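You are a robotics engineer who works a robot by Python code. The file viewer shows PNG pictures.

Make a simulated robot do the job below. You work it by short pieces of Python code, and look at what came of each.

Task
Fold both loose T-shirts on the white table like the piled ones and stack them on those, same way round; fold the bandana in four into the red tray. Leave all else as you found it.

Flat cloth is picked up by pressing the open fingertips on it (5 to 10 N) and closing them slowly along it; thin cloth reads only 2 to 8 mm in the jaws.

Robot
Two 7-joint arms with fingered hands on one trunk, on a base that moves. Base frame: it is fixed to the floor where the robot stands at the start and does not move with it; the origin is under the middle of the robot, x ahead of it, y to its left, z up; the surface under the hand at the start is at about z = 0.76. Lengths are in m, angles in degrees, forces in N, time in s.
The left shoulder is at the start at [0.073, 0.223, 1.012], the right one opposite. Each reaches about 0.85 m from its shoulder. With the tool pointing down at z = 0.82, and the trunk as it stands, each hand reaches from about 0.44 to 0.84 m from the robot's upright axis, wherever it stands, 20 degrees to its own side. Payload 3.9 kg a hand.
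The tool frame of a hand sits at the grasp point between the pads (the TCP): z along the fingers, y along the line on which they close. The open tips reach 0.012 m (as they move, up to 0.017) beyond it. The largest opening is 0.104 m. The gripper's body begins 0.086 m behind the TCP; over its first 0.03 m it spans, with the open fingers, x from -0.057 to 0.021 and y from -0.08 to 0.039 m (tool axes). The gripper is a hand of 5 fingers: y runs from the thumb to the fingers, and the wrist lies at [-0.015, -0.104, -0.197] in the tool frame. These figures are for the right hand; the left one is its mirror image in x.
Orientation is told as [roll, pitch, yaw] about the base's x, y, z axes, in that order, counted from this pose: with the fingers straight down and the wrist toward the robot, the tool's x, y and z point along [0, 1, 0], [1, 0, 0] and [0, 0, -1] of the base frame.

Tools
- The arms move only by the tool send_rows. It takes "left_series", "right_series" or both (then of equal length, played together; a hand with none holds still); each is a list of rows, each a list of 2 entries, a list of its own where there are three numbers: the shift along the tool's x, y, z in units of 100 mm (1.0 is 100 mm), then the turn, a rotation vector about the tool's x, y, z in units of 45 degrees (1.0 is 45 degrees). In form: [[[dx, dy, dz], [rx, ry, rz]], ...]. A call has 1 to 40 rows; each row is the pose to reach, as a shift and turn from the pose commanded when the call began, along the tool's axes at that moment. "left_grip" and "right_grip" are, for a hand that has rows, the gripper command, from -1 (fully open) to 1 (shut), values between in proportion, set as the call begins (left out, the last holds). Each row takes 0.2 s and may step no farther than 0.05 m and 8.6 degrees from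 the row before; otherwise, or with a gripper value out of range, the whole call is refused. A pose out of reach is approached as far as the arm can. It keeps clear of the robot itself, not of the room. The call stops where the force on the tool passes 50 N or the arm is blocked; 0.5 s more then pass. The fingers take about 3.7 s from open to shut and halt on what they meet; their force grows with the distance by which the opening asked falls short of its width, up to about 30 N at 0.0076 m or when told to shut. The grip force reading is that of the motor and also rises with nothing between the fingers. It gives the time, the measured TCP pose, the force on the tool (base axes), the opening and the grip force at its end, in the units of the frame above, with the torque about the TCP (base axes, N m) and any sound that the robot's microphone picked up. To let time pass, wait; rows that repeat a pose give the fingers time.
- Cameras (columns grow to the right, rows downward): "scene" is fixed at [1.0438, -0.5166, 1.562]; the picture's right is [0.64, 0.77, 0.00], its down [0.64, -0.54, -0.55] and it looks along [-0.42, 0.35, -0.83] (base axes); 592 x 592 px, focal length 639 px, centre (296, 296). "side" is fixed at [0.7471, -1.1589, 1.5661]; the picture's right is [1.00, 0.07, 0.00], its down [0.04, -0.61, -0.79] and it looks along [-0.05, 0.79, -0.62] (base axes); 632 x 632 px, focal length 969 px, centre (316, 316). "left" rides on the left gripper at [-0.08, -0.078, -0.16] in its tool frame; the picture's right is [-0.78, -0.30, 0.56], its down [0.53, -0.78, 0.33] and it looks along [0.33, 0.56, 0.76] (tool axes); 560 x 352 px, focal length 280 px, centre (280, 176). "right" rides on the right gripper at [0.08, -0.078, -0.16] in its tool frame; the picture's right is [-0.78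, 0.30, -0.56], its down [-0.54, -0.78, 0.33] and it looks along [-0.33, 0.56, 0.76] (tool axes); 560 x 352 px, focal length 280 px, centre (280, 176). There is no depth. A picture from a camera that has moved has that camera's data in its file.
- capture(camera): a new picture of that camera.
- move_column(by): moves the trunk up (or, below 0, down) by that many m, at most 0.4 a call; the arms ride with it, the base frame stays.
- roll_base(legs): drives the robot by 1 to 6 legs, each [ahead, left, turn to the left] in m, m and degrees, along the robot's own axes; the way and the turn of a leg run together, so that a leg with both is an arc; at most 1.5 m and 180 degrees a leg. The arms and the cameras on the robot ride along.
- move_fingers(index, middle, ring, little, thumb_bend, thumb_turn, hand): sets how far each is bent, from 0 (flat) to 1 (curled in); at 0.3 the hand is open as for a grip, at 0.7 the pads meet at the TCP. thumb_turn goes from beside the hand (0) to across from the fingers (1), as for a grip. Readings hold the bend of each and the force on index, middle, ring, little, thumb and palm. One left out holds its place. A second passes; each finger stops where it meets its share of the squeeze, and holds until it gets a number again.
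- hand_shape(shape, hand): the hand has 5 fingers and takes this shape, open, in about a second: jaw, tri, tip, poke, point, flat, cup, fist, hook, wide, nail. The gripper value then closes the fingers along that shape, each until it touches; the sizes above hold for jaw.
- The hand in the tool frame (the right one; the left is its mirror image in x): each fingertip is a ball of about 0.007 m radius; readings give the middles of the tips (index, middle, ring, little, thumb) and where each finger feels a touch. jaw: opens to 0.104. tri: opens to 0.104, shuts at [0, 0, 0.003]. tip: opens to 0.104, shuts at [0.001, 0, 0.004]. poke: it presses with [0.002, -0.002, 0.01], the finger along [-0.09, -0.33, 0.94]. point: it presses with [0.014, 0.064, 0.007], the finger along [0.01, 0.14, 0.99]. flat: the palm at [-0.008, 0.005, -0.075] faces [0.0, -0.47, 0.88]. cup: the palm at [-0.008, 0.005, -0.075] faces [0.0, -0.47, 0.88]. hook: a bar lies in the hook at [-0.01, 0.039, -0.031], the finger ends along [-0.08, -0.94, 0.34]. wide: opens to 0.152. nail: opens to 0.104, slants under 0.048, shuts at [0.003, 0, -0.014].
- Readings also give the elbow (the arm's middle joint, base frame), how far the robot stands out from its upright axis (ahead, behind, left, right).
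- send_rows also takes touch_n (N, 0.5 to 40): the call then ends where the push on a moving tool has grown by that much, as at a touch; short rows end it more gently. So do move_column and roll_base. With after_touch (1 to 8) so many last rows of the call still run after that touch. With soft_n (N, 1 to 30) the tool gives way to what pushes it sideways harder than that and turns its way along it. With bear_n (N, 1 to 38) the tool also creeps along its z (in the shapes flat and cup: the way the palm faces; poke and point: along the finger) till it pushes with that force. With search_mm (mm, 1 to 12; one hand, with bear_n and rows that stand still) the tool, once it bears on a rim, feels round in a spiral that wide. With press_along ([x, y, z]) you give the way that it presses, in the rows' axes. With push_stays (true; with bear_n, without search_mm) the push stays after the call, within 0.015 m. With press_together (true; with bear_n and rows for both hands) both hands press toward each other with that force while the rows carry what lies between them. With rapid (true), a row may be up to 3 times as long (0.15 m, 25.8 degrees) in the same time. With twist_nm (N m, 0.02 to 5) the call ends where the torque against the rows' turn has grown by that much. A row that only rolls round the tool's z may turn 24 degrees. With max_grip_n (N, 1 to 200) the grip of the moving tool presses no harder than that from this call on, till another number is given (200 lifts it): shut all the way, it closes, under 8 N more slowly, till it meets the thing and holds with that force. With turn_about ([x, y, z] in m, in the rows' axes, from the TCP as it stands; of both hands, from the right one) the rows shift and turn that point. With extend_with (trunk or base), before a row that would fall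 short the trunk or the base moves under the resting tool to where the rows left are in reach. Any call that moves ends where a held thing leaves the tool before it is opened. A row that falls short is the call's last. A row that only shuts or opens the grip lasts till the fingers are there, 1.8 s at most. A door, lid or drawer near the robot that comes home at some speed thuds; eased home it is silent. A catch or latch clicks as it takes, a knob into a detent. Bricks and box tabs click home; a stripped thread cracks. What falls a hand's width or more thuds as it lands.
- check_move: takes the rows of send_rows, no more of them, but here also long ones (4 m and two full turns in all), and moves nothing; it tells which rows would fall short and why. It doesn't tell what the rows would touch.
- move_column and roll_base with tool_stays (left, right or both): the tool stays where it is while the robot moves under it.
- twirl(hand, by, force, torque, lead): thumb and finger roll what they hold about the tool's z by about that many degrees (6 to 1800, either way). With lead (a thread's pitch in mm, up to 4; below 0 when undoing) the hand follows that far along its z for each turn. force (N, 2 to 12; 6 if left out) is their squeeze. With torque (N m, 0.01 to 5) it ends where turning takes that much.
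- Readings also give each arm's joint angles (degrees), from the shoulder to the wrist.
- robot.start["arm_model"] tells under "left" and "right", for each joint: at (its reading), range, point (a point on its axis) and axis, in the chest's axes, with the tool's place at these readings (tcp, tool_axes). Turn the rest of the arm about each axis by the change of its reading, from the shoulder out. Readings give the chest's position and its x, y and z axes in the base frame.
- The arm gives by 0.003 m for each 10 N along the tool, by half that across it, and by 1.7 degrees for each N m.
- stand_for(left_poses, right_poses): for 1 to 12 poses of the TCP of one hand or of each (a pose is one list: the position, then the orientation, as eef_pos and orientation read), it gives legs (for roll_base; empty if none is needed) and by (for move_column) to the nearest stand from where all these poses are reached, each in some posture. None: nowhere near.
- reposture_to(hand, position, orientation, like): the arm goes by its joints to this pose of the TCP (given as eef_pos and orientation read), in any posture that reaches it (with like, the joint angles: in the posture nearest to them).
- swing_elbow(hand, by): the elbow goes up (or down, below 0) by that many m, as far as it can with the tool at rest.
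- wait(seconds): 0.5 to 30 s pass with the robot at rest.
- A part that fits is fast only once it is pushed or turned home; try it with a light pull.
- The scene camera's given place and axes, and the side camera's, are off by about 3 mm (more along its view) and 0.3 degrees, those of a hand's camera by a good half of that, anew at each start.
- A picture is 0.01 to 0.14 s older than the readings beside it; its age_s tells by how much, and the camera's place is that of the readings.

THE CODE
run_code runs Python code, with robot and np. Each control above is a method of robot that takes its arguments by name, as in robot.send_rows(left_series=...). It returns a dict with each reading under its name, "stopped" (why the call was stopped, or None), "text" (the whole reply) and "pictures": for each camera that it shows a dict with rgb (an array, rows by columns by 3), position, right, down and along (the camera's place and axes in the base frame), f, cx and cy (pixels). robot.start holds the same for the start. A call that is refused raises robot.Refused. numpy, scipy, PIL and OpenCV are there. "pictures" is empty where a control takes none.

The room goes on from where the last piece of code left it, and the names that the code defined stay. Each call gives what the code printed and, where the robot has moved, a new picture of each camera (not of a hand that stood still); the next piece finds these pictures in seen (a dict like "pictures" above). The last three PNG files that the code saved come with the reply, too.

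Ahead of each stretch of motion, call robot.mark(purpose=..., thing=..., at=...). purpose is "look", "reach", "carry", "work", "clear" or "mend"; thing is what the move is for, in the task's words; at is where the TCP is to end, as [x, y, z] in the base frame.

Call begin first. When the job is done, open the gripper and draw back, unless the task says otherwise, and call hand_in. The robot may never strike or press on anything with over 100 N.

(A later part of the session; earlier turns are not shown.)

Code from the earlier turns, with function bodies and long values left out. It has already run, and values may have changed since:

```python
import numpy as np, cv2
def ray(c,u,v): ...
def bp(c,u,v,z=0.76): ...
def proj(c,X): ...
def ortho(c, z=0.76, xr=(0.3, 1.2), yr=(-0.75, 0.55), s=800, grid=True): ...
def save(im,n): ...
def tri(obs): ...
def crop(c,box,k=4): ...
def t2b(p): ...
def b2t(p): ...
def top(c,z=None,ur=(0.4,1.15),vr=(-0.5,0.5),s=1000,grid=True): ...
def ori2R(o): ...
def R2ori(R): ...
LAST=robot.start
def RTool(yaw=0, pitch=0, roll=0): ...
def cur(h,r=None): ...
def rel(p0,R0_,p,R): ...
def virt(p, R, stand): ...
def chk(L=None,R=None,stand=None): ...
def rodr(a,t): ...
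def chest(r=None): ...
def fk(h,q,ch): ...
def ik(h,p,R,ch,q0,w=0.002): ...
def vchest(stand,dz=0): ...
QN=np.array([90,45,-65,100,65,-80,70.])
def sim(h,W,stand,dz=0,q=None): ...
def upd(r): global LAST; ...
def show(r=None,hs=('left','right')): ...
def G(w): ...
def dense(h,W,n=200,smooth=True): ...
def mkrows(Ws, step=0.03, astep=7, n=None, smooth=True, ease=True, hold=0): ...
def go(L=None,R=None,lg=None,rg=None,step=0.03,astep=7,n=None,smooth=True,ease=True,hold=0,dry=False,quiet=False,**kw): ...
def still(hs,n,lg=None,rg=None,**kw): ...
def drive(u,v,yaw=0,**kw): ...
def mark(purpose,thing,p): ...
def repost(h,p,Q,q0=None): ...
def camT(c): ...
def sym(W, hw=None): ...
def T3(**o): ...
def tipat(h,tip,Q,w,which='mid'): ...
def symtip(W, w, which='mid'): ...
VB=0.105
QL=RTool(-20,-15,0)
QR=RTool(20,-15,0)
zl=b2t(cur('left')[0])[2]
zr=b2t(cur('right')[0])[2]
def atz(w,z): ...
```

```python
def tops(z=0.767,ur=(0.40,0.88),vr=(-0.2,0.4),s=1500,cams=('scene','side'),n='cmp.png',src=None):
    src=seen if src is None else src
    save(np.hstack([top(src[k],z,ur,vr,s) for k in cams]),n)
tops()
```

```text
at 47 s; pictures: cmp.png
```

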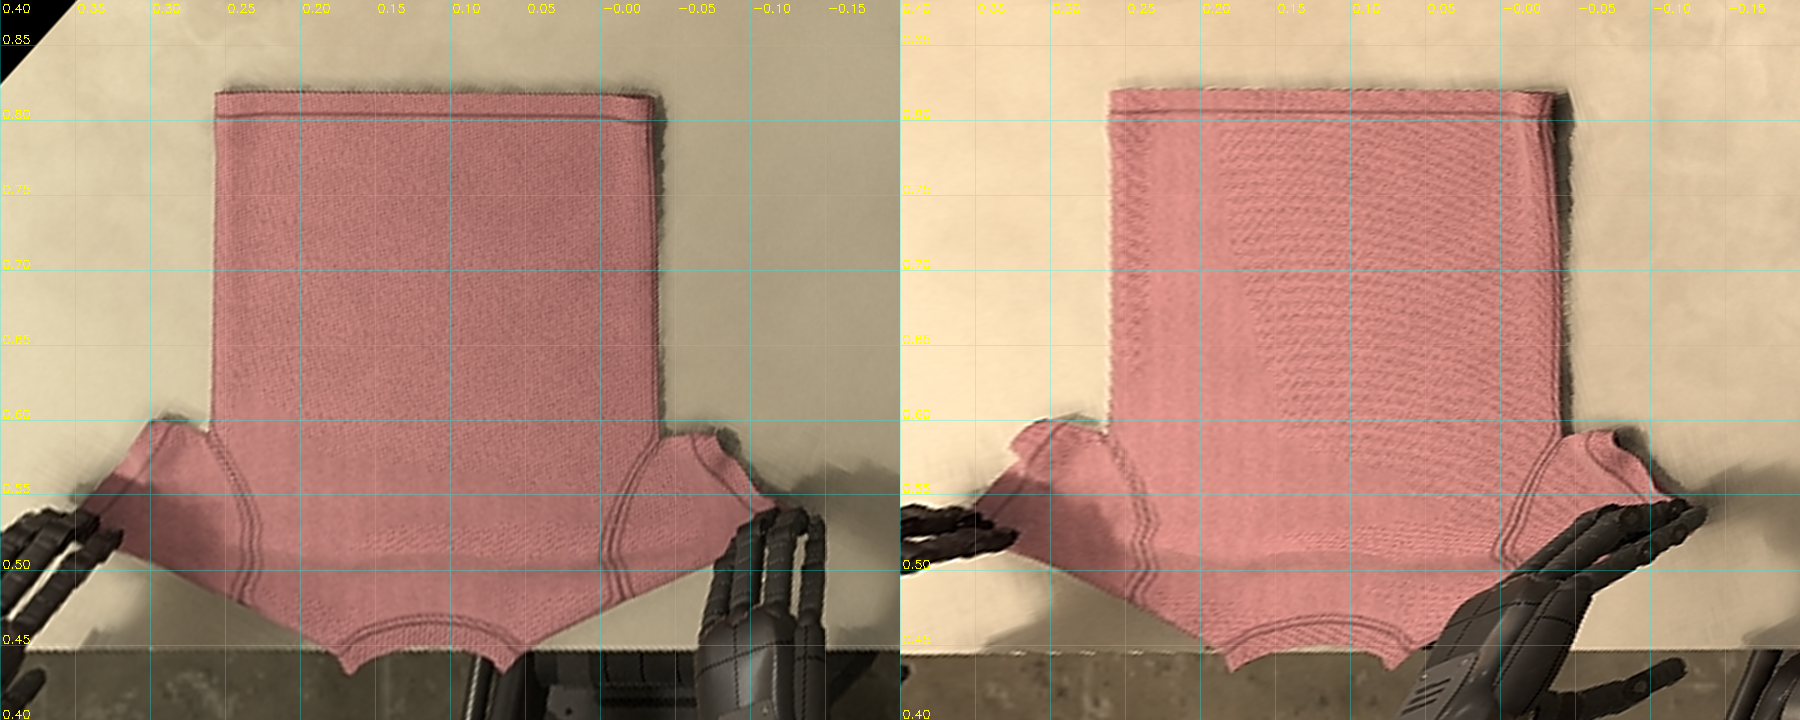

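```python
def P_(h): return b2t(cur(h)[0])
def up(h,dz,du=0,dv=0): return (P_(h)+[du,dv,dz],cur(h)[1])
def close_shift(sh,w,bear=6,press=4,**kw):
    # sh: {hand: table-frame shift while closing}
    hs=list(sh)
    if press:
        k={h+'_series':[[[0,0,0],[0,0,0]]]*press for h in hs};r=upd(robot.send_rows(bear_n=bear,**k))
        print('pressed',[(np.round(P_(h),4).tolist(),round(LAST[h+'_wrist_force'][2],1)) for h in hs])
    n=int(np.ceil(w/0.028/0.2));k={}
    for h in hs:
        d=cur(h)[1].inv().apply(t2b(sh[h]))/0.1
        k[h+'_series']=[[(d*min(1,(i+1)/n)).tolist(),[0,0,0]] for i in range(n+2)];k[h+'_grip']=1
    r=upd(robot.send_rows(bear_n=bear,**k,**kw));show(hs=hs);return r
mark('reach','pink T-shirt right cuff and hem corner',(0.538,-0.094,0.774))
go(L=[up('left',0.04,0.01,-0.01),((0.70,0.15,0.86),RTool(-65)),((0.785,-0.008,0.81),RTool(-85)),((0.79,-0.015,0.777),RTool(-85))],
   R=[up('right',0.03),((0.53,-0.105,0.825),RTool(70,-4)),((0.538,-0.094,0.805),RTool(90)),((0.538,-0.094,0.777),RTool(90))],lg=G(0.033),rg=G(0.038),step=0.035)
```

```text
rows 17 ['left hand would fall short: row 15, 16, 17 (row 15: the arm is stretched; short by 0.029 m and 4.0 degrees; the last pose is in reach with the trunk moved by -0.2 m; with extend_with the robot looks for a place from which the rows are in reach)']
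Traceback (most recent call last):
  File "code24", line 16, in <module>
    go(L=[up('left',0.04,0.01,-0.01),((0.70,0.15,0.86),RTool(-65)),((0.785,-0.008,0.81),RTool(-85)),((0.79,-0.015,0.777),RTool(-85))],
    ~~^^^^^^^^^^^^^^^^^^^^^^^^^^^^^^^^^^^^^^^^^^^^^^^^^^^^^^^^^^^^^^^^^^^^^^^^^^^^^^^^^^^^^^^^^^^^^^^^^^^^^^^^^^^^^^^^^^^^^^^^^^^^^^^^
  File "code8", line 52, in go
    if not kw.pop('force',False): raise RuntimeError('not sent')
                                  ^^^^^^^^^^^^^^^^^^^^^^^^^^^^^^
RuntimeError: not sent
at 47 s; pictures: scene, side
```

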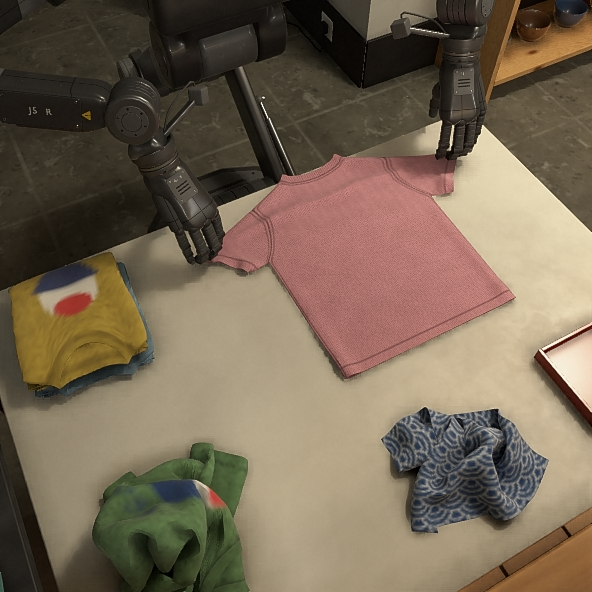

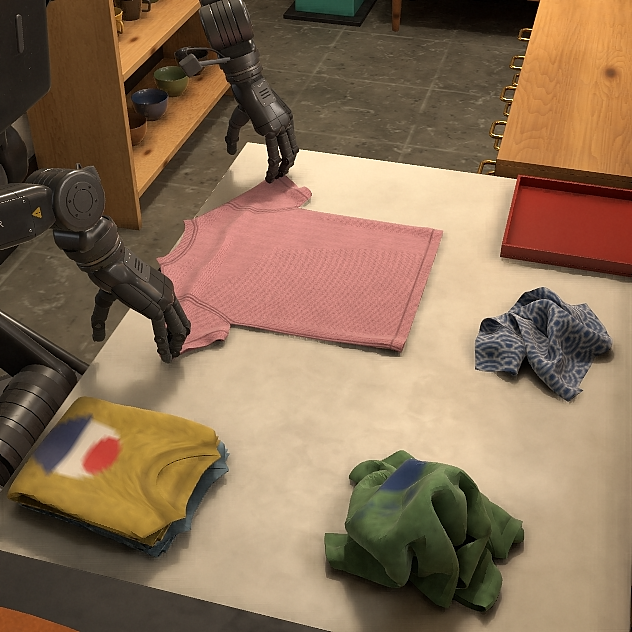

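```python
QF=RTool(-76,0,9)
go(L=[up('left',0.04,0.01,-0.01),((0.70,0.15,0.86),RTool(-60,0,5)),((0.785,-0.008,0.81),QF),((0.79,-0.015,0.777),QF)],
   R=[up('right',0.03),((0.53,-0.105,0.825),RTool(70,-4)),((0.538,-0.094,0.805),RTool(90)),((0.538,-0.094,0.777),RTool(90))],lg=G(0.033),rg=G(0.038),step=0.035)
```

```text
rows 17 ['left hand would fall short: row 17 (row 17: the arm is stretched; short by 0.014 m and 0.0 degrees; the last pose is in reach with the trunk moved by -0.1 m; with extend_with the robot looks for a place from which the rows are in reach)']
Traceback (most recent call last):
  File "code25", line 3, in <module>
    go(L=[up('left',0.04,0.01,-0.01),((0.70,0.15,0.86),RTool(-60,0,5)),((0.785,-0.008,0.81),QF),((0.79,-0.015,0.777),QF)],
    ~~^^^^^^^^^^^^^^^^^^^^^^^^^^^^^^^^^^^^^^^^^^^^^^^^^^^^^^^^^^^^^^^^^^^^^^^^^^^^^^^^^^^^^^^^^^^^^^^^^^^^^^^^^^^^^^^^^^^^
  File "code8", line 52, in go
    if not kw.pop('force',False): raise RuntimeError('not sent')
                                  ^^^^^^^^^^^^^^^^^^^^^^^^^^^^^^
RuntimeError: not sent
at 47 s; pictures: scene, side
```

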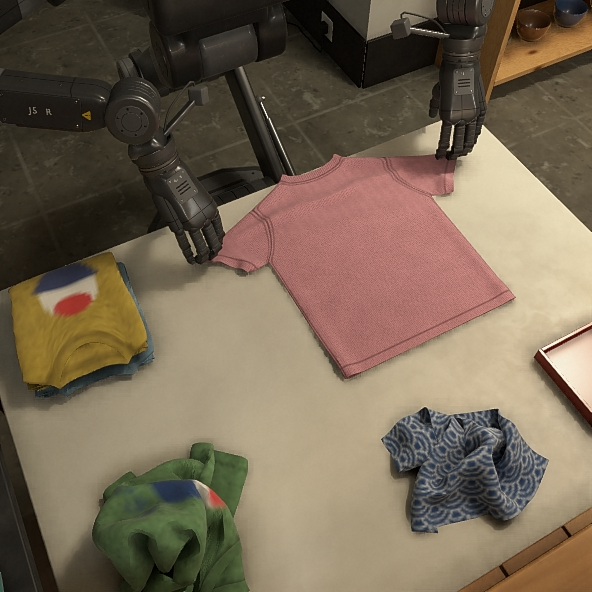

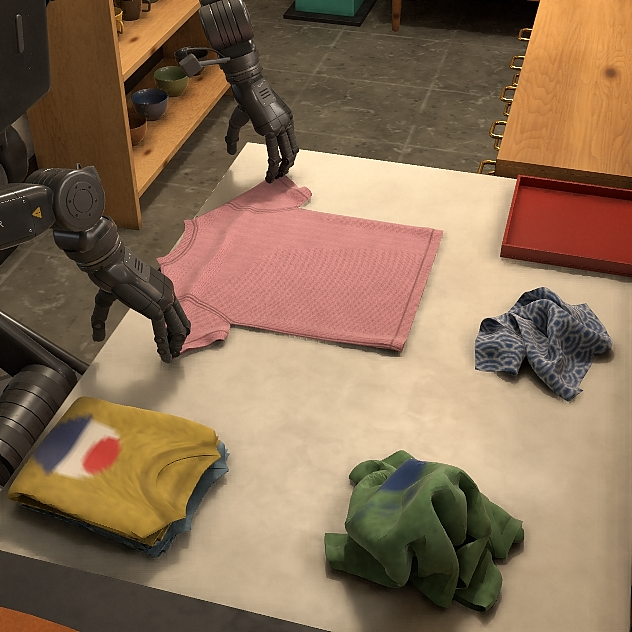

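```python
def chest_at(du=0,dv=0):
    cp,cR=chest();return cp+t2b([du,dv,0]),cR
def simq(h,W,ch=None,q=None,pr=True):
    ch=chest() if ch is None else ch
    q=np.array(LAST[h+'_joint angles']) if q is None else q
    out=[]
    for p,R in W:
        q,e,a,pts=ik(h,t2b(p),R,ch,q)
        if pr: print(h,np.round(p,3),np.round(q).astype(int),'err %.3f %.1f'%(e,a),'elbow',np.round(b2t(pts[3]),2),'wrist',np.round(b2t(pts[5]),2))
        out.append((q,e,pts))
    return out
for du,dv in ((0,0),(0.04,-0.02)):
    print(du,dv)
    simq('left',[((0.79,-0.015,0.773),RTool(-85)),((0.79,-0.015,0.773),RTool(-76,0,9)),((0.79,-0.015,0.773),RTool(-76,0,-9)),((0.79,0.06,0.785),RTool(-85,35)),((0.79,0.237,0.773),RTool(-85)),((0.79,0.166,0.785),RTool(-85,-30))],chest_at(du,dv),QN)
    simq('right',[((0.538,-0.094,0.773),RTool(90)),((0.538,0.13,0.785),RTool(90,-30)),((0.538,0.32,0.773),RTool(90)),((0.538,0.09,0.785),RTool(90,35))],chest_at(du,dv),QN)
```

```text
0 0
left [ 0.79  -0.015  0.773] [ 83 -17 -63   8  93 -59 -72] err 0.022 6.5 elbow [0.47 0.21 1.03] wrist [0.75 0.1  0.97]
left [ 0.79  -0.015  0.773] [ 83 -18 -74  10  96 -51 -63] err 0.003 0.9 elbow [0.47 0.2  1.03] wrist [0.74 0.08 0.97]
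left [ 0.79  -0.015  0.773] [ 83 -16 -70   8 102 -59 -61] err 0.027 8.0 elbow [0.47 0.21 1.03] wrist [0.75 0.11 0.97]
left [0.79  0.06  0.785] [  75   -4  -40    8  112  -70 -101] err 0.010 3.0 elbow [0.48 0.29 0.99] wrist [0.77 0.26 0.89]
left [0.79  0.237 0.773] [ 83   5 -57   9  94 -78 -89] err 0.002 0.8 elbow [0.49 0.34 1.03] wrist [0.79 0.34 0.97]
left [0.79  0.166 0.785] [ 88 -11 -76   8  80 -77 -68] err 0.013 4.2 elbow [0.49 0.24 1.05] wrist [0.78 0.17 1.01]
right [ 0.538 -0.094  0.773] [ 56  58 -60 107  98 -66 -53] err 0.000 0.0 elbow [ 0.32 -0.39  0.98] wrist [ 0.55 -0.2   0.97]
right [0.538 0.13  0.785] [ 85  10 -90  91  79 -81  -8] err 0.000 0.0 elbow [ 0.49 -0.16  1.02] wrist [0.55 0.14 1.01]
right [0.538 0.32  0.773] [ 76  -4 -85  75  76 -54 -14] err 0.000 0.0 elbow [ 0.48 -0.08  0.98] wrist [0.55 0.22 0.97]
right [0.538 0.09  0.785] [ 36  35 -43 101 105 -54 -65] err 0.000 0.0 elbow [ 0.32 -0.3   0.86] wrist [ 0.55 -0.11  0.89]
0.04 -0.02
left [ 0.79  -0.015  0.773] [ 82 -15 -64  12  93 -65 -70] err 0.001 0.4 elbow [0.52 0.2  1.02] wrist [0.79 0.09 0.97]
left [ 0.79  -0.015  0.773] [ 78   0 -75  47  81 -52 -39] err 0.000 0.0 elbow [0.52 0.28 0.99] wrist [0.75 0.08 0.97]
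left [ 0.79  -0.015  0.773] [ 83 -15 -67   9  99 -65 -61] err 0.006 1.9 elbow [0.52 0.2  1.02] wrist [0.8  0.1  0.97]
left [0.79  0.06  0.785] [ 65   7 -41  35 110 -69 -88] err 0.000 0.0 elbow [0.5  0.33 0.93] wrist [0.79 0.26 0.89]
left [0.79  0.237 0.773] [ 74  22 -59  45  95 -77 -73] err 0.000 0.0 elbow [0.5  0.41 0.98] wrist [0.8  0.34 0.97]
left [0.79  0.166 0.785] [ 86   1 -81  32  83 -82 -56] err 0.000 0.0 elbow [0.53 0.29 1.04] wrist [0.81 0.16 1.01]
right [ 0.538 -0.094  0.773] [ 57  62 -66 117  95 -60 -46] err 0.000 0.0 elbow [ 0.35 -0.42  0.99] wrist [ 0.55 -0.2   0.97]
right [0.538 0.13  0.785] [ 85   7 -92  97  78 -80   0] err 0.000 0.0 elbow [ 0.53 -0.16  1.03] wrist [0.55 0.14 1.01]
right [0.538 0.32  0.773] [ 75  -7 -87  80  71 -54  -5] err 0.000 0.0 elbow [ 0.51 -0.08  0.97] wrist [0.55 0.22 0.97]
right [0.538 0.09  0.785] [ 34  38 -49 109 102 -47 -60] err 0.000 0.0 elbow [ 0.35 -0.33  0.86] wrist [ 0.55 -0.11  0.89]
at 47 s; pictures: none, as the robot has not moved
```

```python
QF=RTool(-82,0,4)
go(L=[up('left',0.04,0.01,-0.01),((0.68,0.15,0.86),RTool(-60,0,4)),((0.735,0.0,0.825),QF)],
   R=[up('right',0.03),((0.49,-0.105,0.825),RTool(65,-4)),((0.488,-0.086,0.82),RTool(90))],lg=G(0.033),rg=G(0.038),step=0.035,quiet=True)
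drive(0.182,0.09,0)
go(L=[((0.79,-0.015,0.777),QF)],R=[((0.538,-0.094,0.777),RTool(90))],step=0.02)
```

```text
t 52.8 stopped None base [0.178 0.092] -0.3 chest z 1.0947
  left [ 0.7864 -0.0093  0.8224] ori [  3.7   0.1 -82.2] F [-0.3 -0.1 -0.1] w 0.0328 gf 0.0 ff [0.0, 0.0, 0.1, 0.0, 0.0, 0.0] q [ 84   0 -76  46  93 -60 -44]
  right [ 0.5386 -0.0957  0.8192] ori [ 0.4  0.2 89.7] F [ 0.5 -0.4  0. ] w 0.0382 gf 0.1 ff [0.0, 0.1, 0.0, 0.0, 0.0, 0.0] q [ 87  68 -93 122 106 -53 -46]
t 54.6 stopped None base [0.178 0.092] -0.3 chest z 1.0946
  left [ 0.79   -0.0151  0.777 ] ori [  3.9   0.  -82.2] F [-0.1  0.1  0. ] w 0.0328 gf 0.2 ff [0.1, 0.1, 0.0, 0.0, 0.1, 0.0] q [ 82  -3 -81  40  98 -55 -50]
  right [ 0.5382 -0.0931  0.7772] ori [-0.1 -0.1 90.2] F [ 0.3  0.2 -0.2] w 0.0382 gf 0.0 ff [0.0, 0.0, 0.0, 0.0, 0.0, 0.1] q [ 82  67 -95 120 103 -48 -49]
  > left joints allow a turn about the tool's z of: [10.0, -120.0]
  > right joints allow a turn about the tool's z of: [160.0, -170.0]
at 55 s; pictures: scene, right, left, side
```

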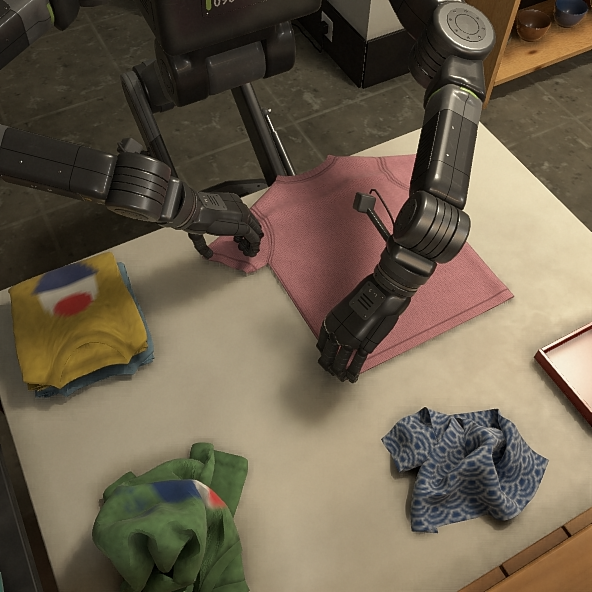

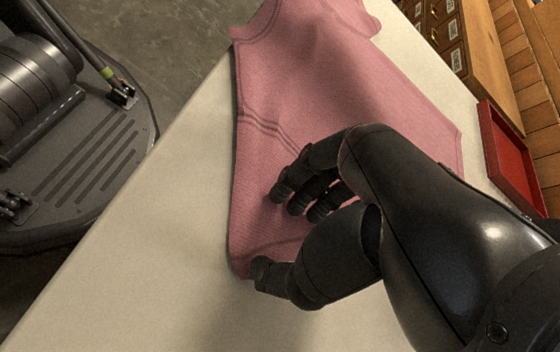

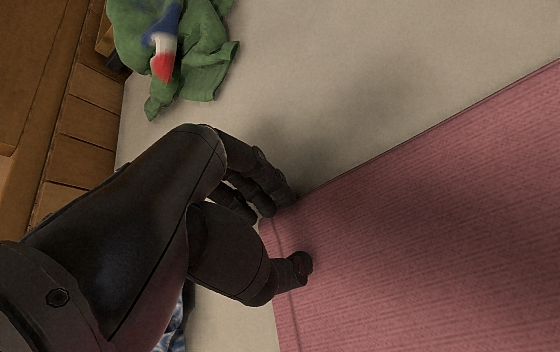

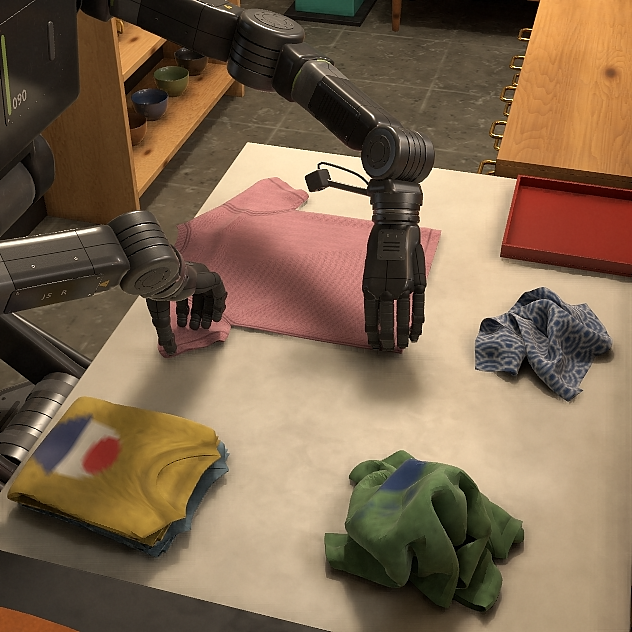

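```python
P2=dict(seen)
mark('work','fold the pink T-shirt right side in',(0.538,0.13,0.79))
close_shift({'left':[0,0.015,0],'right':[0,0.018,0]},0.036)
go(L=[((0.79,0.008,0.787),RTool(-83,5,4)),((0.79,0.032,0.797),RTool(-85,17,4))],R=[((0.538,-0.045,0.82),RTool(90,-5)),((0.538,0.035,0.85),RTool(90,-15))],step=0.02)
```

```text
pressed [([0.7908, -0.0152, 0.7721], 7.5), ([0.5387, -0.0924, 0.7731], 7.2)]
t 58.3 stopped None base [0.178 0.092] -0.3 chest z 1.0946
  left [ 0.7903 -0.0024  0.7733] ori [  4.   -0.2 -82.3] F [-0.5 -1.1  7.8] w 0.0 gf 26.4 ff [0.0, 0.0, 0.0, 0.0, 0.1, 0.1] q [ 81  -1 -80  42  97 -56 -51]
  right [ 0.539  -0.0748  0.774 ] ori [-0.2 -0.1 90.2] F [-0.1 -0.5  4.9] w 0.0 gf 30.4 ff [0.0, 0.1, 0.0, 0.0, 0.0, 0.0] q [ 81  64 -95 120 100 -47 -45]
  > left joints allow a turn about the tool's z of: [10.0, -130.0]
  > right joints allow a turn about the tool's z of: [160.0, -170.0]
t 60.7 stopped None base [0.178 0.092] -0.3 chest z 1.0947
  left [0.79   0.0349 0.7957] ori [  4.  -16.8 -84.9] F [0.1 0.  0.2] w 0.0 gf 29.7 ff [0.0, 0.0, 0.1, 0.1, 0.0, 0.0] q [ 74  12 -68  54 106 -53 -63]
  right [0.5381 0.0351 0.8489] ori [ 0.1 14.9 89.9] F [-0.1 -0.2  0.3] w 0.0 gf 29.8 ff [0.1, 0.0, 0.1, 0.0, 0.0, 0.1] q [ 96  37 -94 121  90 -65  -7]
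  > left joints allow a turn about the tool's z of: [20.0, -20.0]
  > right joints allow a turn about the tool's z of: [160.0, -180.0]
at 61 s; pictures: scene, right, left, side
```

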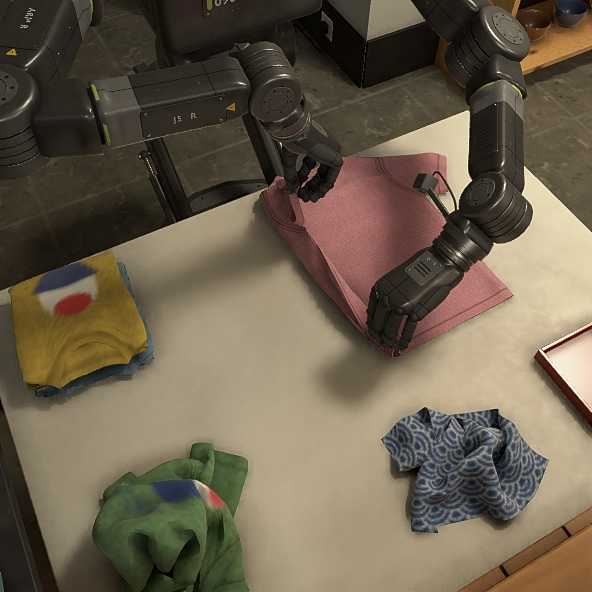

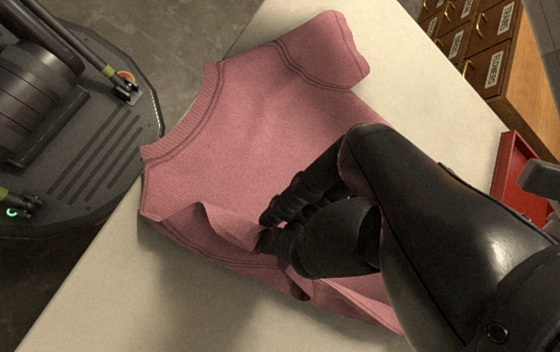

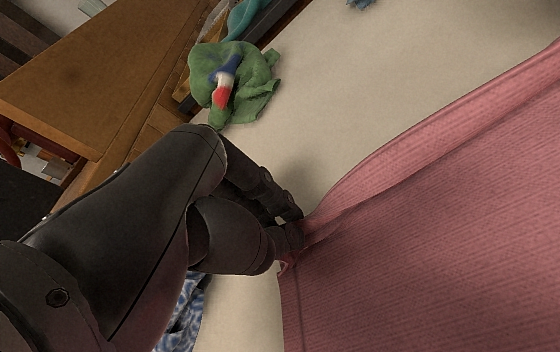

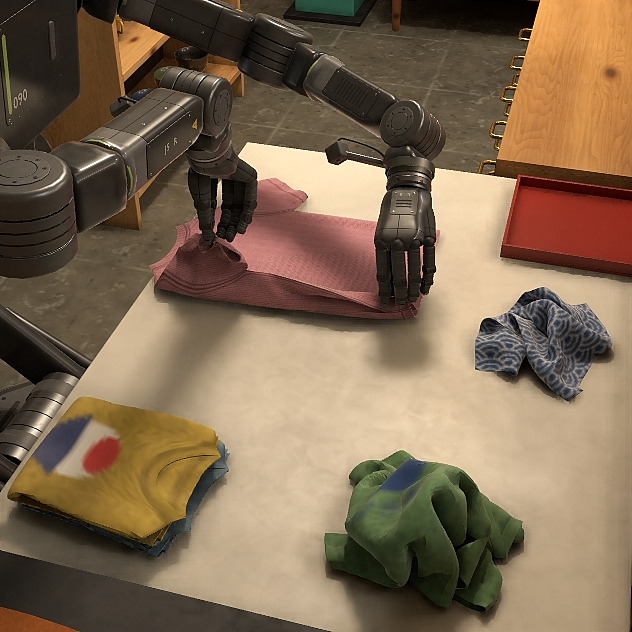

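```python
go(L=[((0.79,0.052,0.795),RTool(-85,25,4)),((0.79,0.066,0.786),RTool(-85,32,4))],R=[((0.536,0.09,0.833),RTool(90,-24)),((0.533,0.134,0.79),RTool(90,-30))],step=0.02)
def now(cams=('scene','side')):
    return {k:robot.capture(camera=k)['pictures'][k] for k in cams}
tops(0.775,src=now())
```

```text
t 63.6 stopped None base [0.178 0.092] -0.3 chest z 1.0944
  left [0.7899 0.0647 0.7854] ori [  3.9 -32.1 -84.9] F [-0.2  0.1 -0.1] w 0.0 gf 29.9 ff [0.0, 0.0, 0.0, 0.0, 0.1, 0.0] q [ 64  15 -56  52 117 -55 -82]
  right [0.5329 0.1335 0.7886] ori [-0.  30.2 89.8] F [ 0.1 -0.2  0.3] w 0.0 gf 30.5 ff [0.1, 0.1, 0.0, 0.0, 0.1, 0.0] q [  94    8 -101  102   84  -72    5]
  > left joints allow a turn about the tool's z of: [30.0, -30.0]
  > right joints allow a turn about the tool's z of: [110.0, -90.0]
at 64 s; pictures: scene, right, left, side, cmp.png
```

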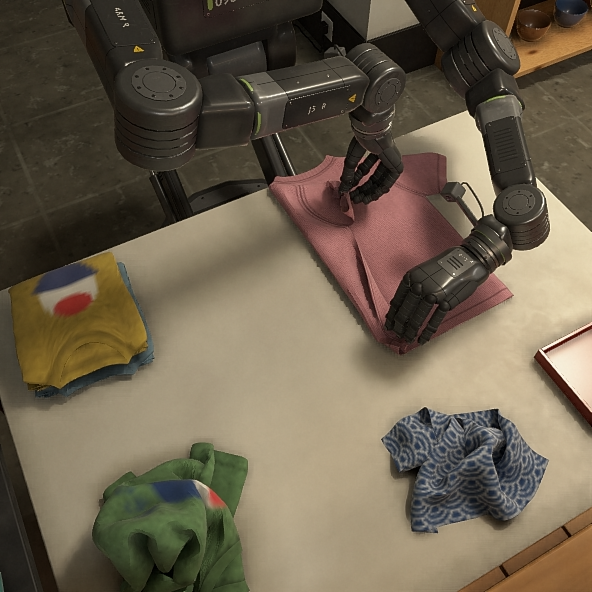

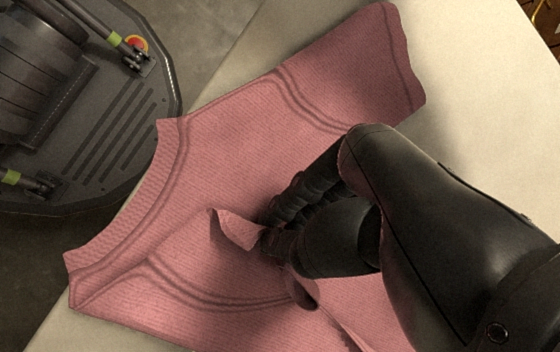

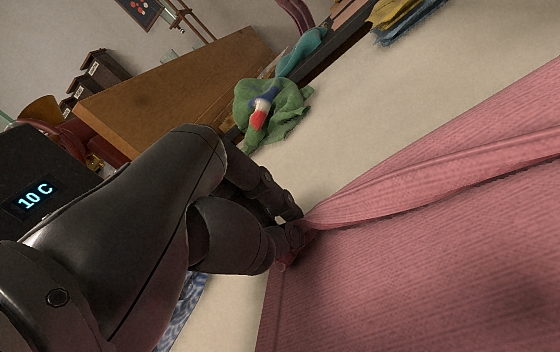

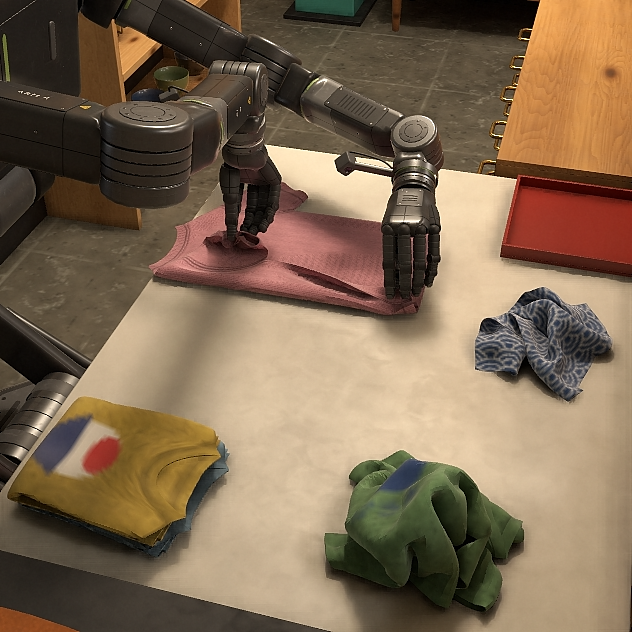

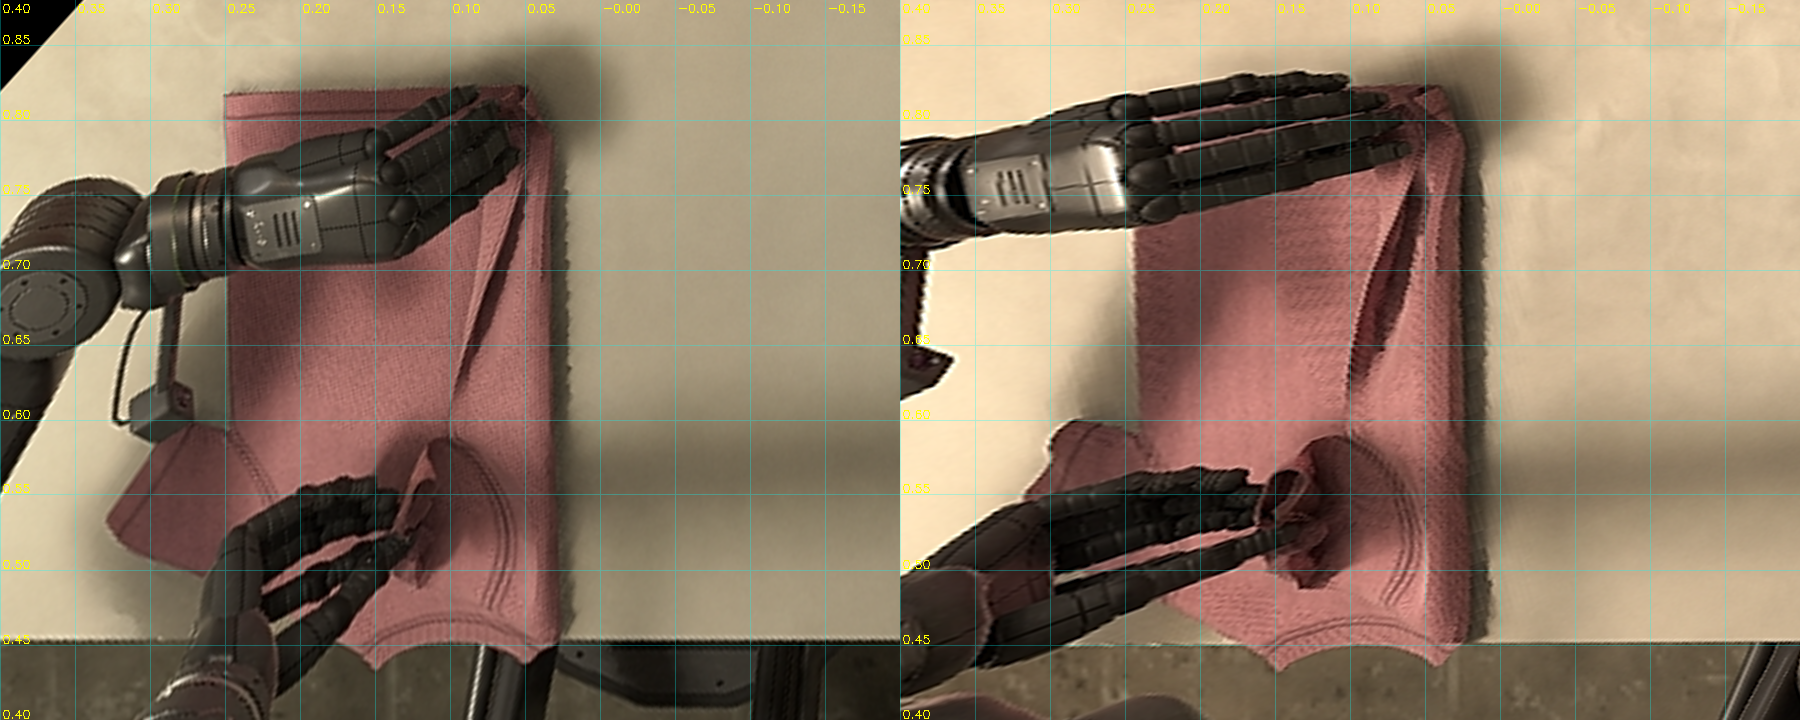

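```python
mark('clear','pink T-shirt',(0.533,0.22,0.83))
go(L=[((0.79,0.082,0.787),RTool(-85,12,4))],R=[((0.531,0.152,0.788),RTool(90,-10))],n=6,lg=G(0.03),rg=G(0.03),quiet=True)
go(L=[((0.79,0.105,0.786),RTool(-85,-3,2)),((0.79,0.13,0.786),RTool(-85,-5,2)),((0.785,0.19,0.83),RTool(-85,0,2))],R=[((0.53,0.175,0.786),RTool(90,4)),((0.528,0.205,0.786),RTool(90,5)),((0.53,0.27,0.83),RTool(90,0))],step=0.018)
tops(0.775,src=now())
```

```text
t 67.6 stopped None base [0.178 0.092] -0.3 chest z 1.0942
  left [0.7845 0.1899 0.8294] ori [  2.1   0.  -84.9] F [-0.1 -0.  -0.3] w 0.0315 gf 0.1 ff [0.0, 0.0, 0.1, 0.1, 0.0, 0.0] q [ 82  27 -73  62 103 -69 -57]
  right [0.5304 0.2705 0.8299] ori [ 0.1  0.2 89.8] F [ 0.4 -0.  -0.1] w 0.0321 gf 0.0 ff [0.0, 0.0, 0.0, 0.0, 0.1, 0.1] q [ 88   4 -92  99  77 -52   6]
  > left joints allow a turn about the tool's z of: [40.0, -180.0]
  > right joints allow a turn about the tool's z of: [120.0, -90.0]
at 68 s; pictures: scene, right, left, side, cmp.png
```

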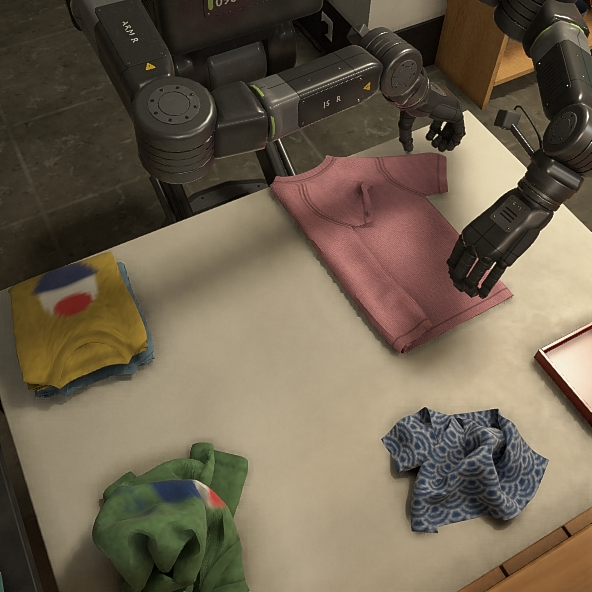

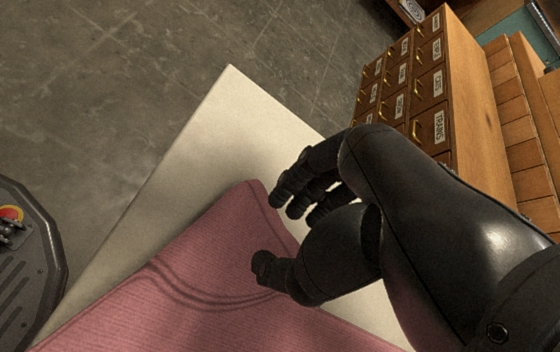

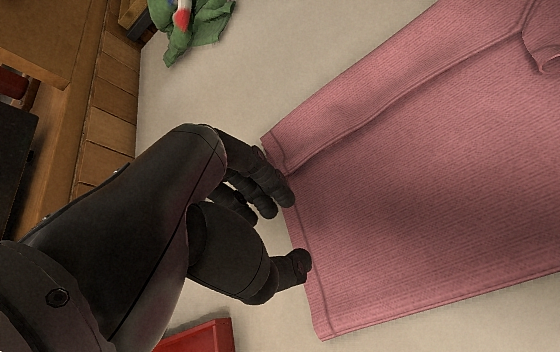

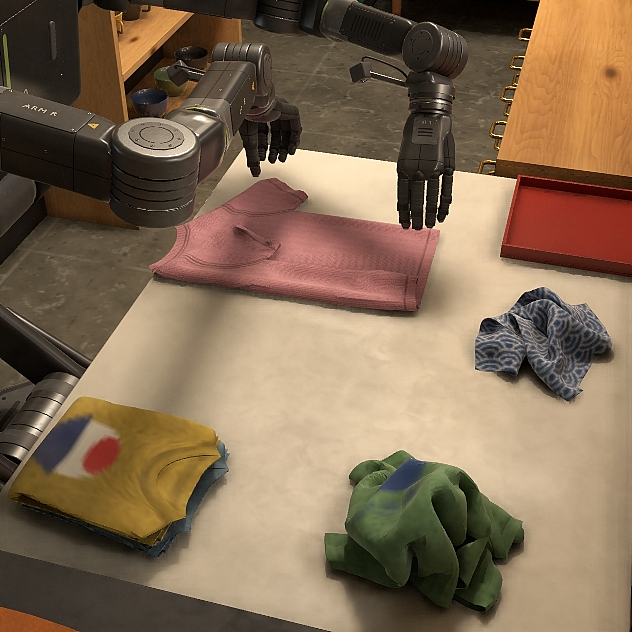

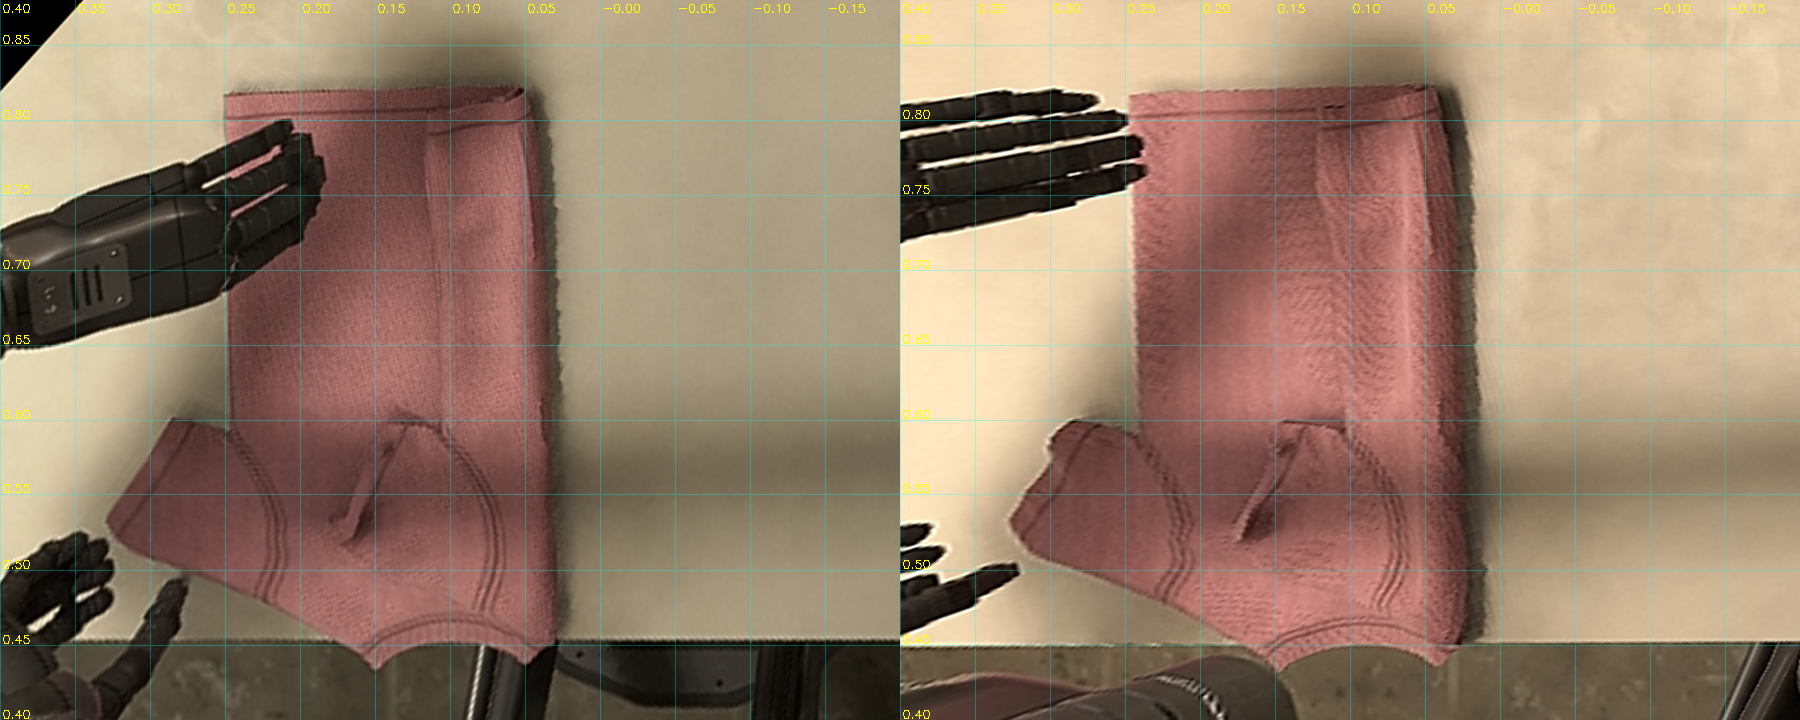

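```python
mark('reach','pink T-shirt left cuff and hem corner',(0.536,0.302,0.774))
QF=RTool(-86,0,2)
go(L=[((0.789,0.228,0.80),QF),((0.79,0.234,0.776),QF)],R=[((0.535,0.297,0.80),RTool(90)),((0.536,0.302,0.776),RTool(90))],lg=G(0.033),rg=G(0.038),step=0.02,quiet=True)
mark('work','fold the pink T-shirt left side in',(0.533,0.086,0.795))
close_shift({'left':[0,-0.018,0],'right':[0,-0.02,0]},0.036,press=3)
go(L=[((0.79,0.208,0.786),RTool(-86,-5,2)),((0.79,0.19,0.795),RTool(-86,-15,3)),((0.79,0.177,0.793),RTool(-85,-23,4)),((0.79,0.168,0.786),RTool(-85,-28,4))],
   R=[((0.536,0.255,0.815),RTool(90,4)),((0.536,0.183,0.845),RTool(90,13)),((0.534,0.128,0.833),RTool(90,21)),((0.532,0.087,0.797),RTool(90,27))],step=0.02)
tops(0.775,src=now())
```

```text
pressed [([0.7899, 0.2338, 0.7724], 6.3), ([0.5361, 0.3027, 0.7732], 6.7)]
t 72.8 stopped None base [0.178 0.092] -0.3 chest z 1.095
  left [0.7903 0.216  0.773 ] ori [  2.1  -0.3 -85.9] F [0.4 1.  6.5] w 0.0 gf 30.0 ff [0.1, 0.0, 0.0, 0.1, 0.0, 0.0] q [ 77  26 -73  55 104 -68 -67]
  right [0.5361 0.2832 0.7734] ori [ 0.  -0.3 89.9] F [-0.6  0.2  5.3] w 0.0 gf 30.2 ff [0.1, 0.0, 0.0, 0.0, 0.1, 0.0] q [ 82   2 -96  93  73 -48   3]
  > left joints allow a turn about the tool's z of: [30.0, -180.0]
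  > right joints allow a turn about the tool's z of: [110.0, -80.0]
t 76.9 stopped None base [0.178 0.092] -0.3 chest z 1.0947
  left [0.7896 0.1687 0.7844] ori [  3.8  28.  -85.2] F [-0.7 -0.4  0.1] w 0.0 gf 29.4 ff [0.0, 0.0, 0.0, 0.1, 0.0, 0.0] q [ 87   9 -87  49  86 -77 -48]
  right [0.5324 0.0853 0.7954] ori [  0.2 -26.7  89.8] F [ 1.7  1.  -0.3] w 0.0 gf 30.0 ff [0.1, 0.0, 0.0, 0.0, 0.0, 0.0] q [ 63  49 -82 117 106 -29 -50]
  > left joints allow a turn about the tool's z of: [20.0, -150.0]
  > right joints allow a turn about the tool's z of: [10.0, -180.0]
at 77 s; pictures: scene, right, left, side, cmp.png
```

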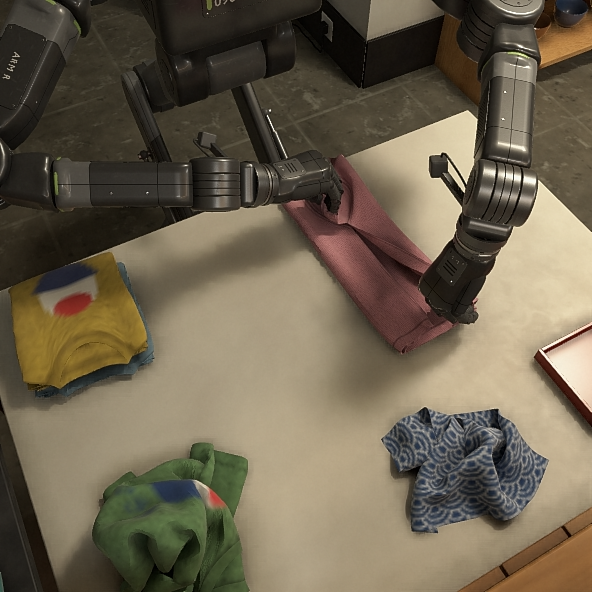

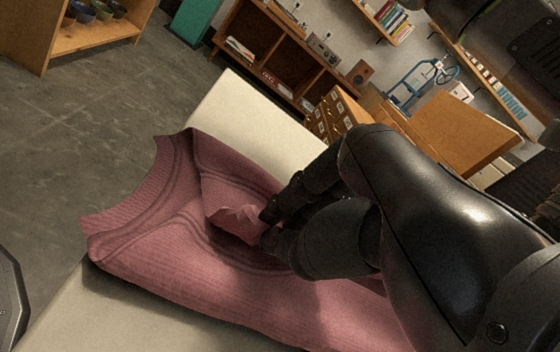

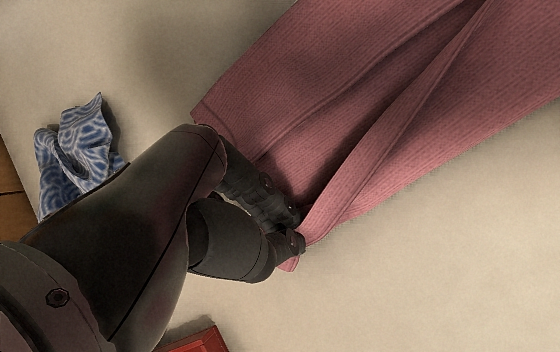

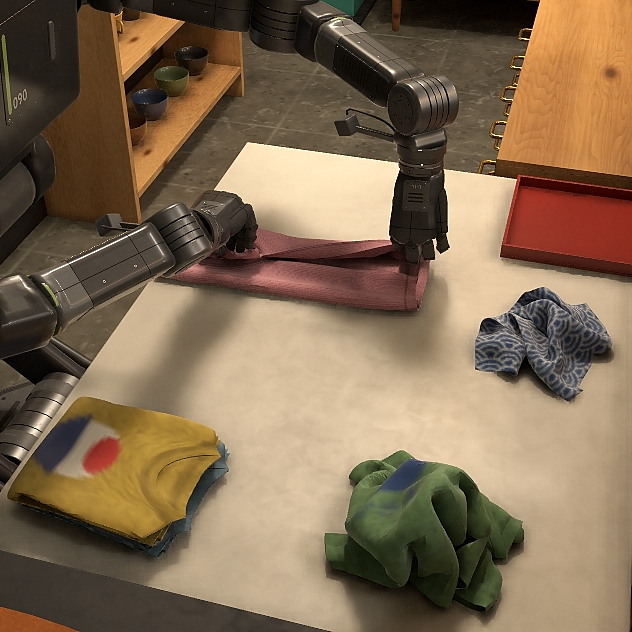

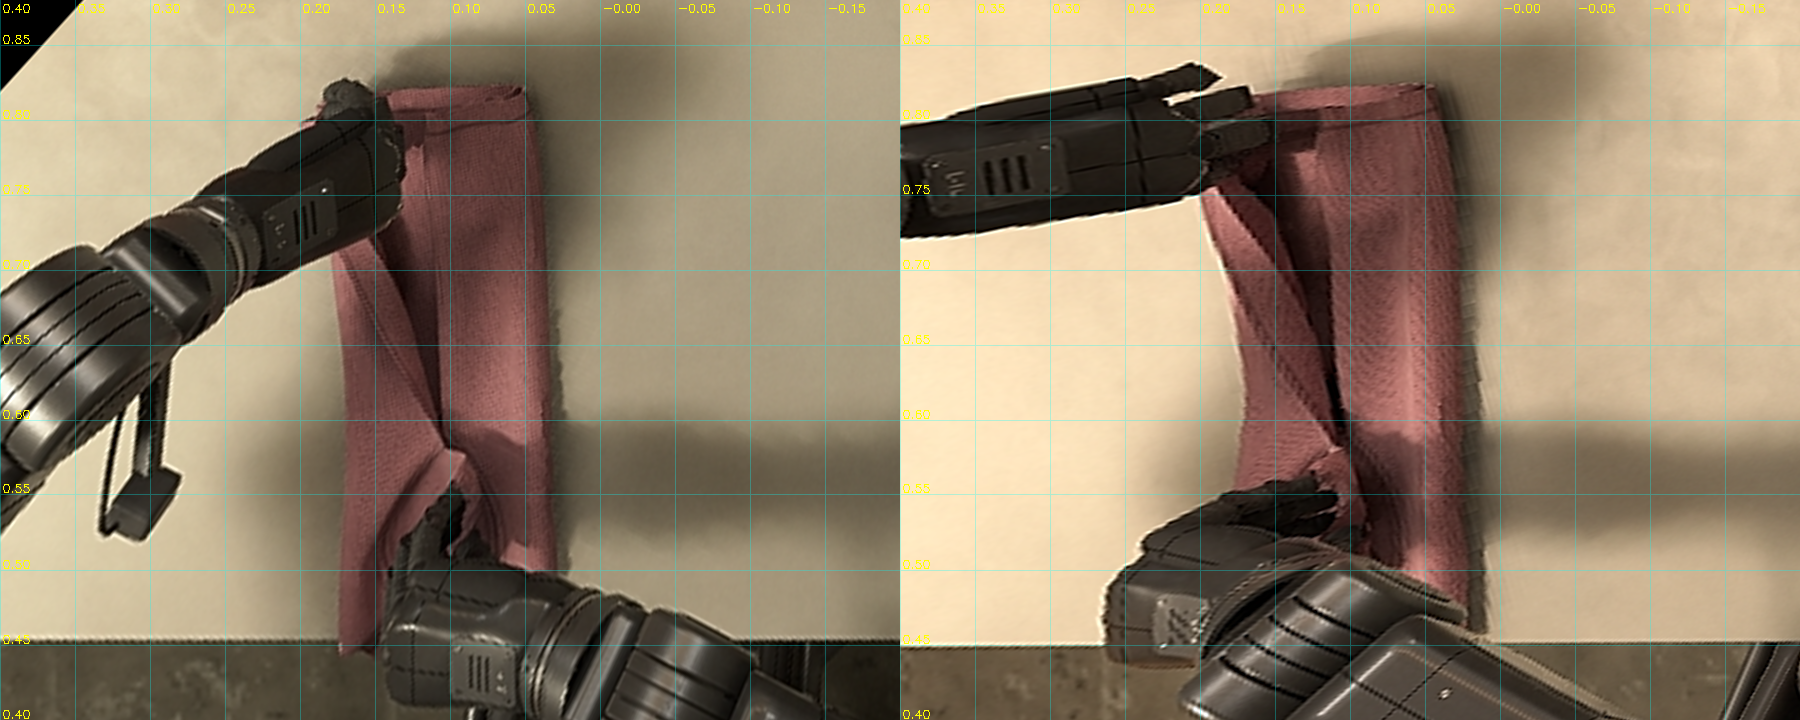

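```python
go(R=[((0.532,0.102,0.792),RTool(90,25))],n=3,quiet=True)
mark('clear','pink T-shirt',(0.53,-0.03,0.85))
go(L=[((0.79,0.152,0.788),RTool(-85,-10,4))],R=[((0.531,0.084,0.797),RTool(90,10))],n=6,lg=G(0.03),rg=G(0.03),quiet=True)
go(L=[((0.79,0.13,0.789),RTool(-85,6,4)),((0.79,0.10,0.791),RTool(-85,10,4)),((0.77,0.09,0.83),RTool(-75,5,4)),((0.66,0.22,0.88),RTool(-45,0,0))],
   R=[((0.53,0.06,0.798),RTool(90,-4)),((0.528,0.02,0.798),RTool(90,-5)),((0.525,-0.01,0.83),RTool(80,0)),((0.50,-0.06,0.87),RTool(55,0))],step=0.022)
tops(0.778,src=now())
```

```text
rows 16 ['right hand would fall short: row 16 (row 16: joint 4 at its end (1 is at the shoulder); short by 0.003 m and 1.0 degrees; the last pose is in reach with the trunk moved by 0.05 m; with extend_with the robot looks for a place from which the rows are in reach)']
Traceback (most recent call last):
  File "code32", line 5, in <module>
    go(L=[((0.79,0.13,0.789),RTool(-85,6,4)),((0.79,0.10,0.791),RTool(-85,10,4)),((0.77,0.09,0.83),RTool(-75,5,4)),((0.66,0.22,0.88),RTool(-45,0,0))],
    ~~^^^^^^^^^^^^^^^^^^^^^^^^^^^^^^^^^^^^^^^^^^^^^^^^^^^^^^^^^^^^^^^^^^^^^^^^^^^^^^^^^^^^^^^^^^^^^^^^^^^^^^^^^^^^^^^^^^^^^^^^^^^^^^^^^^^^^^^^^^^^^^^^
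  File "code8", line 52, in go
    if not kw.pop('force',False): raise RuntimeError('not sent')
                                  ^^^^^^^^^^^^^^^^^^^^^^^^^^^^^^
RuntimeError: not sent
at 80 s; pictures: scene, right, left, side
```

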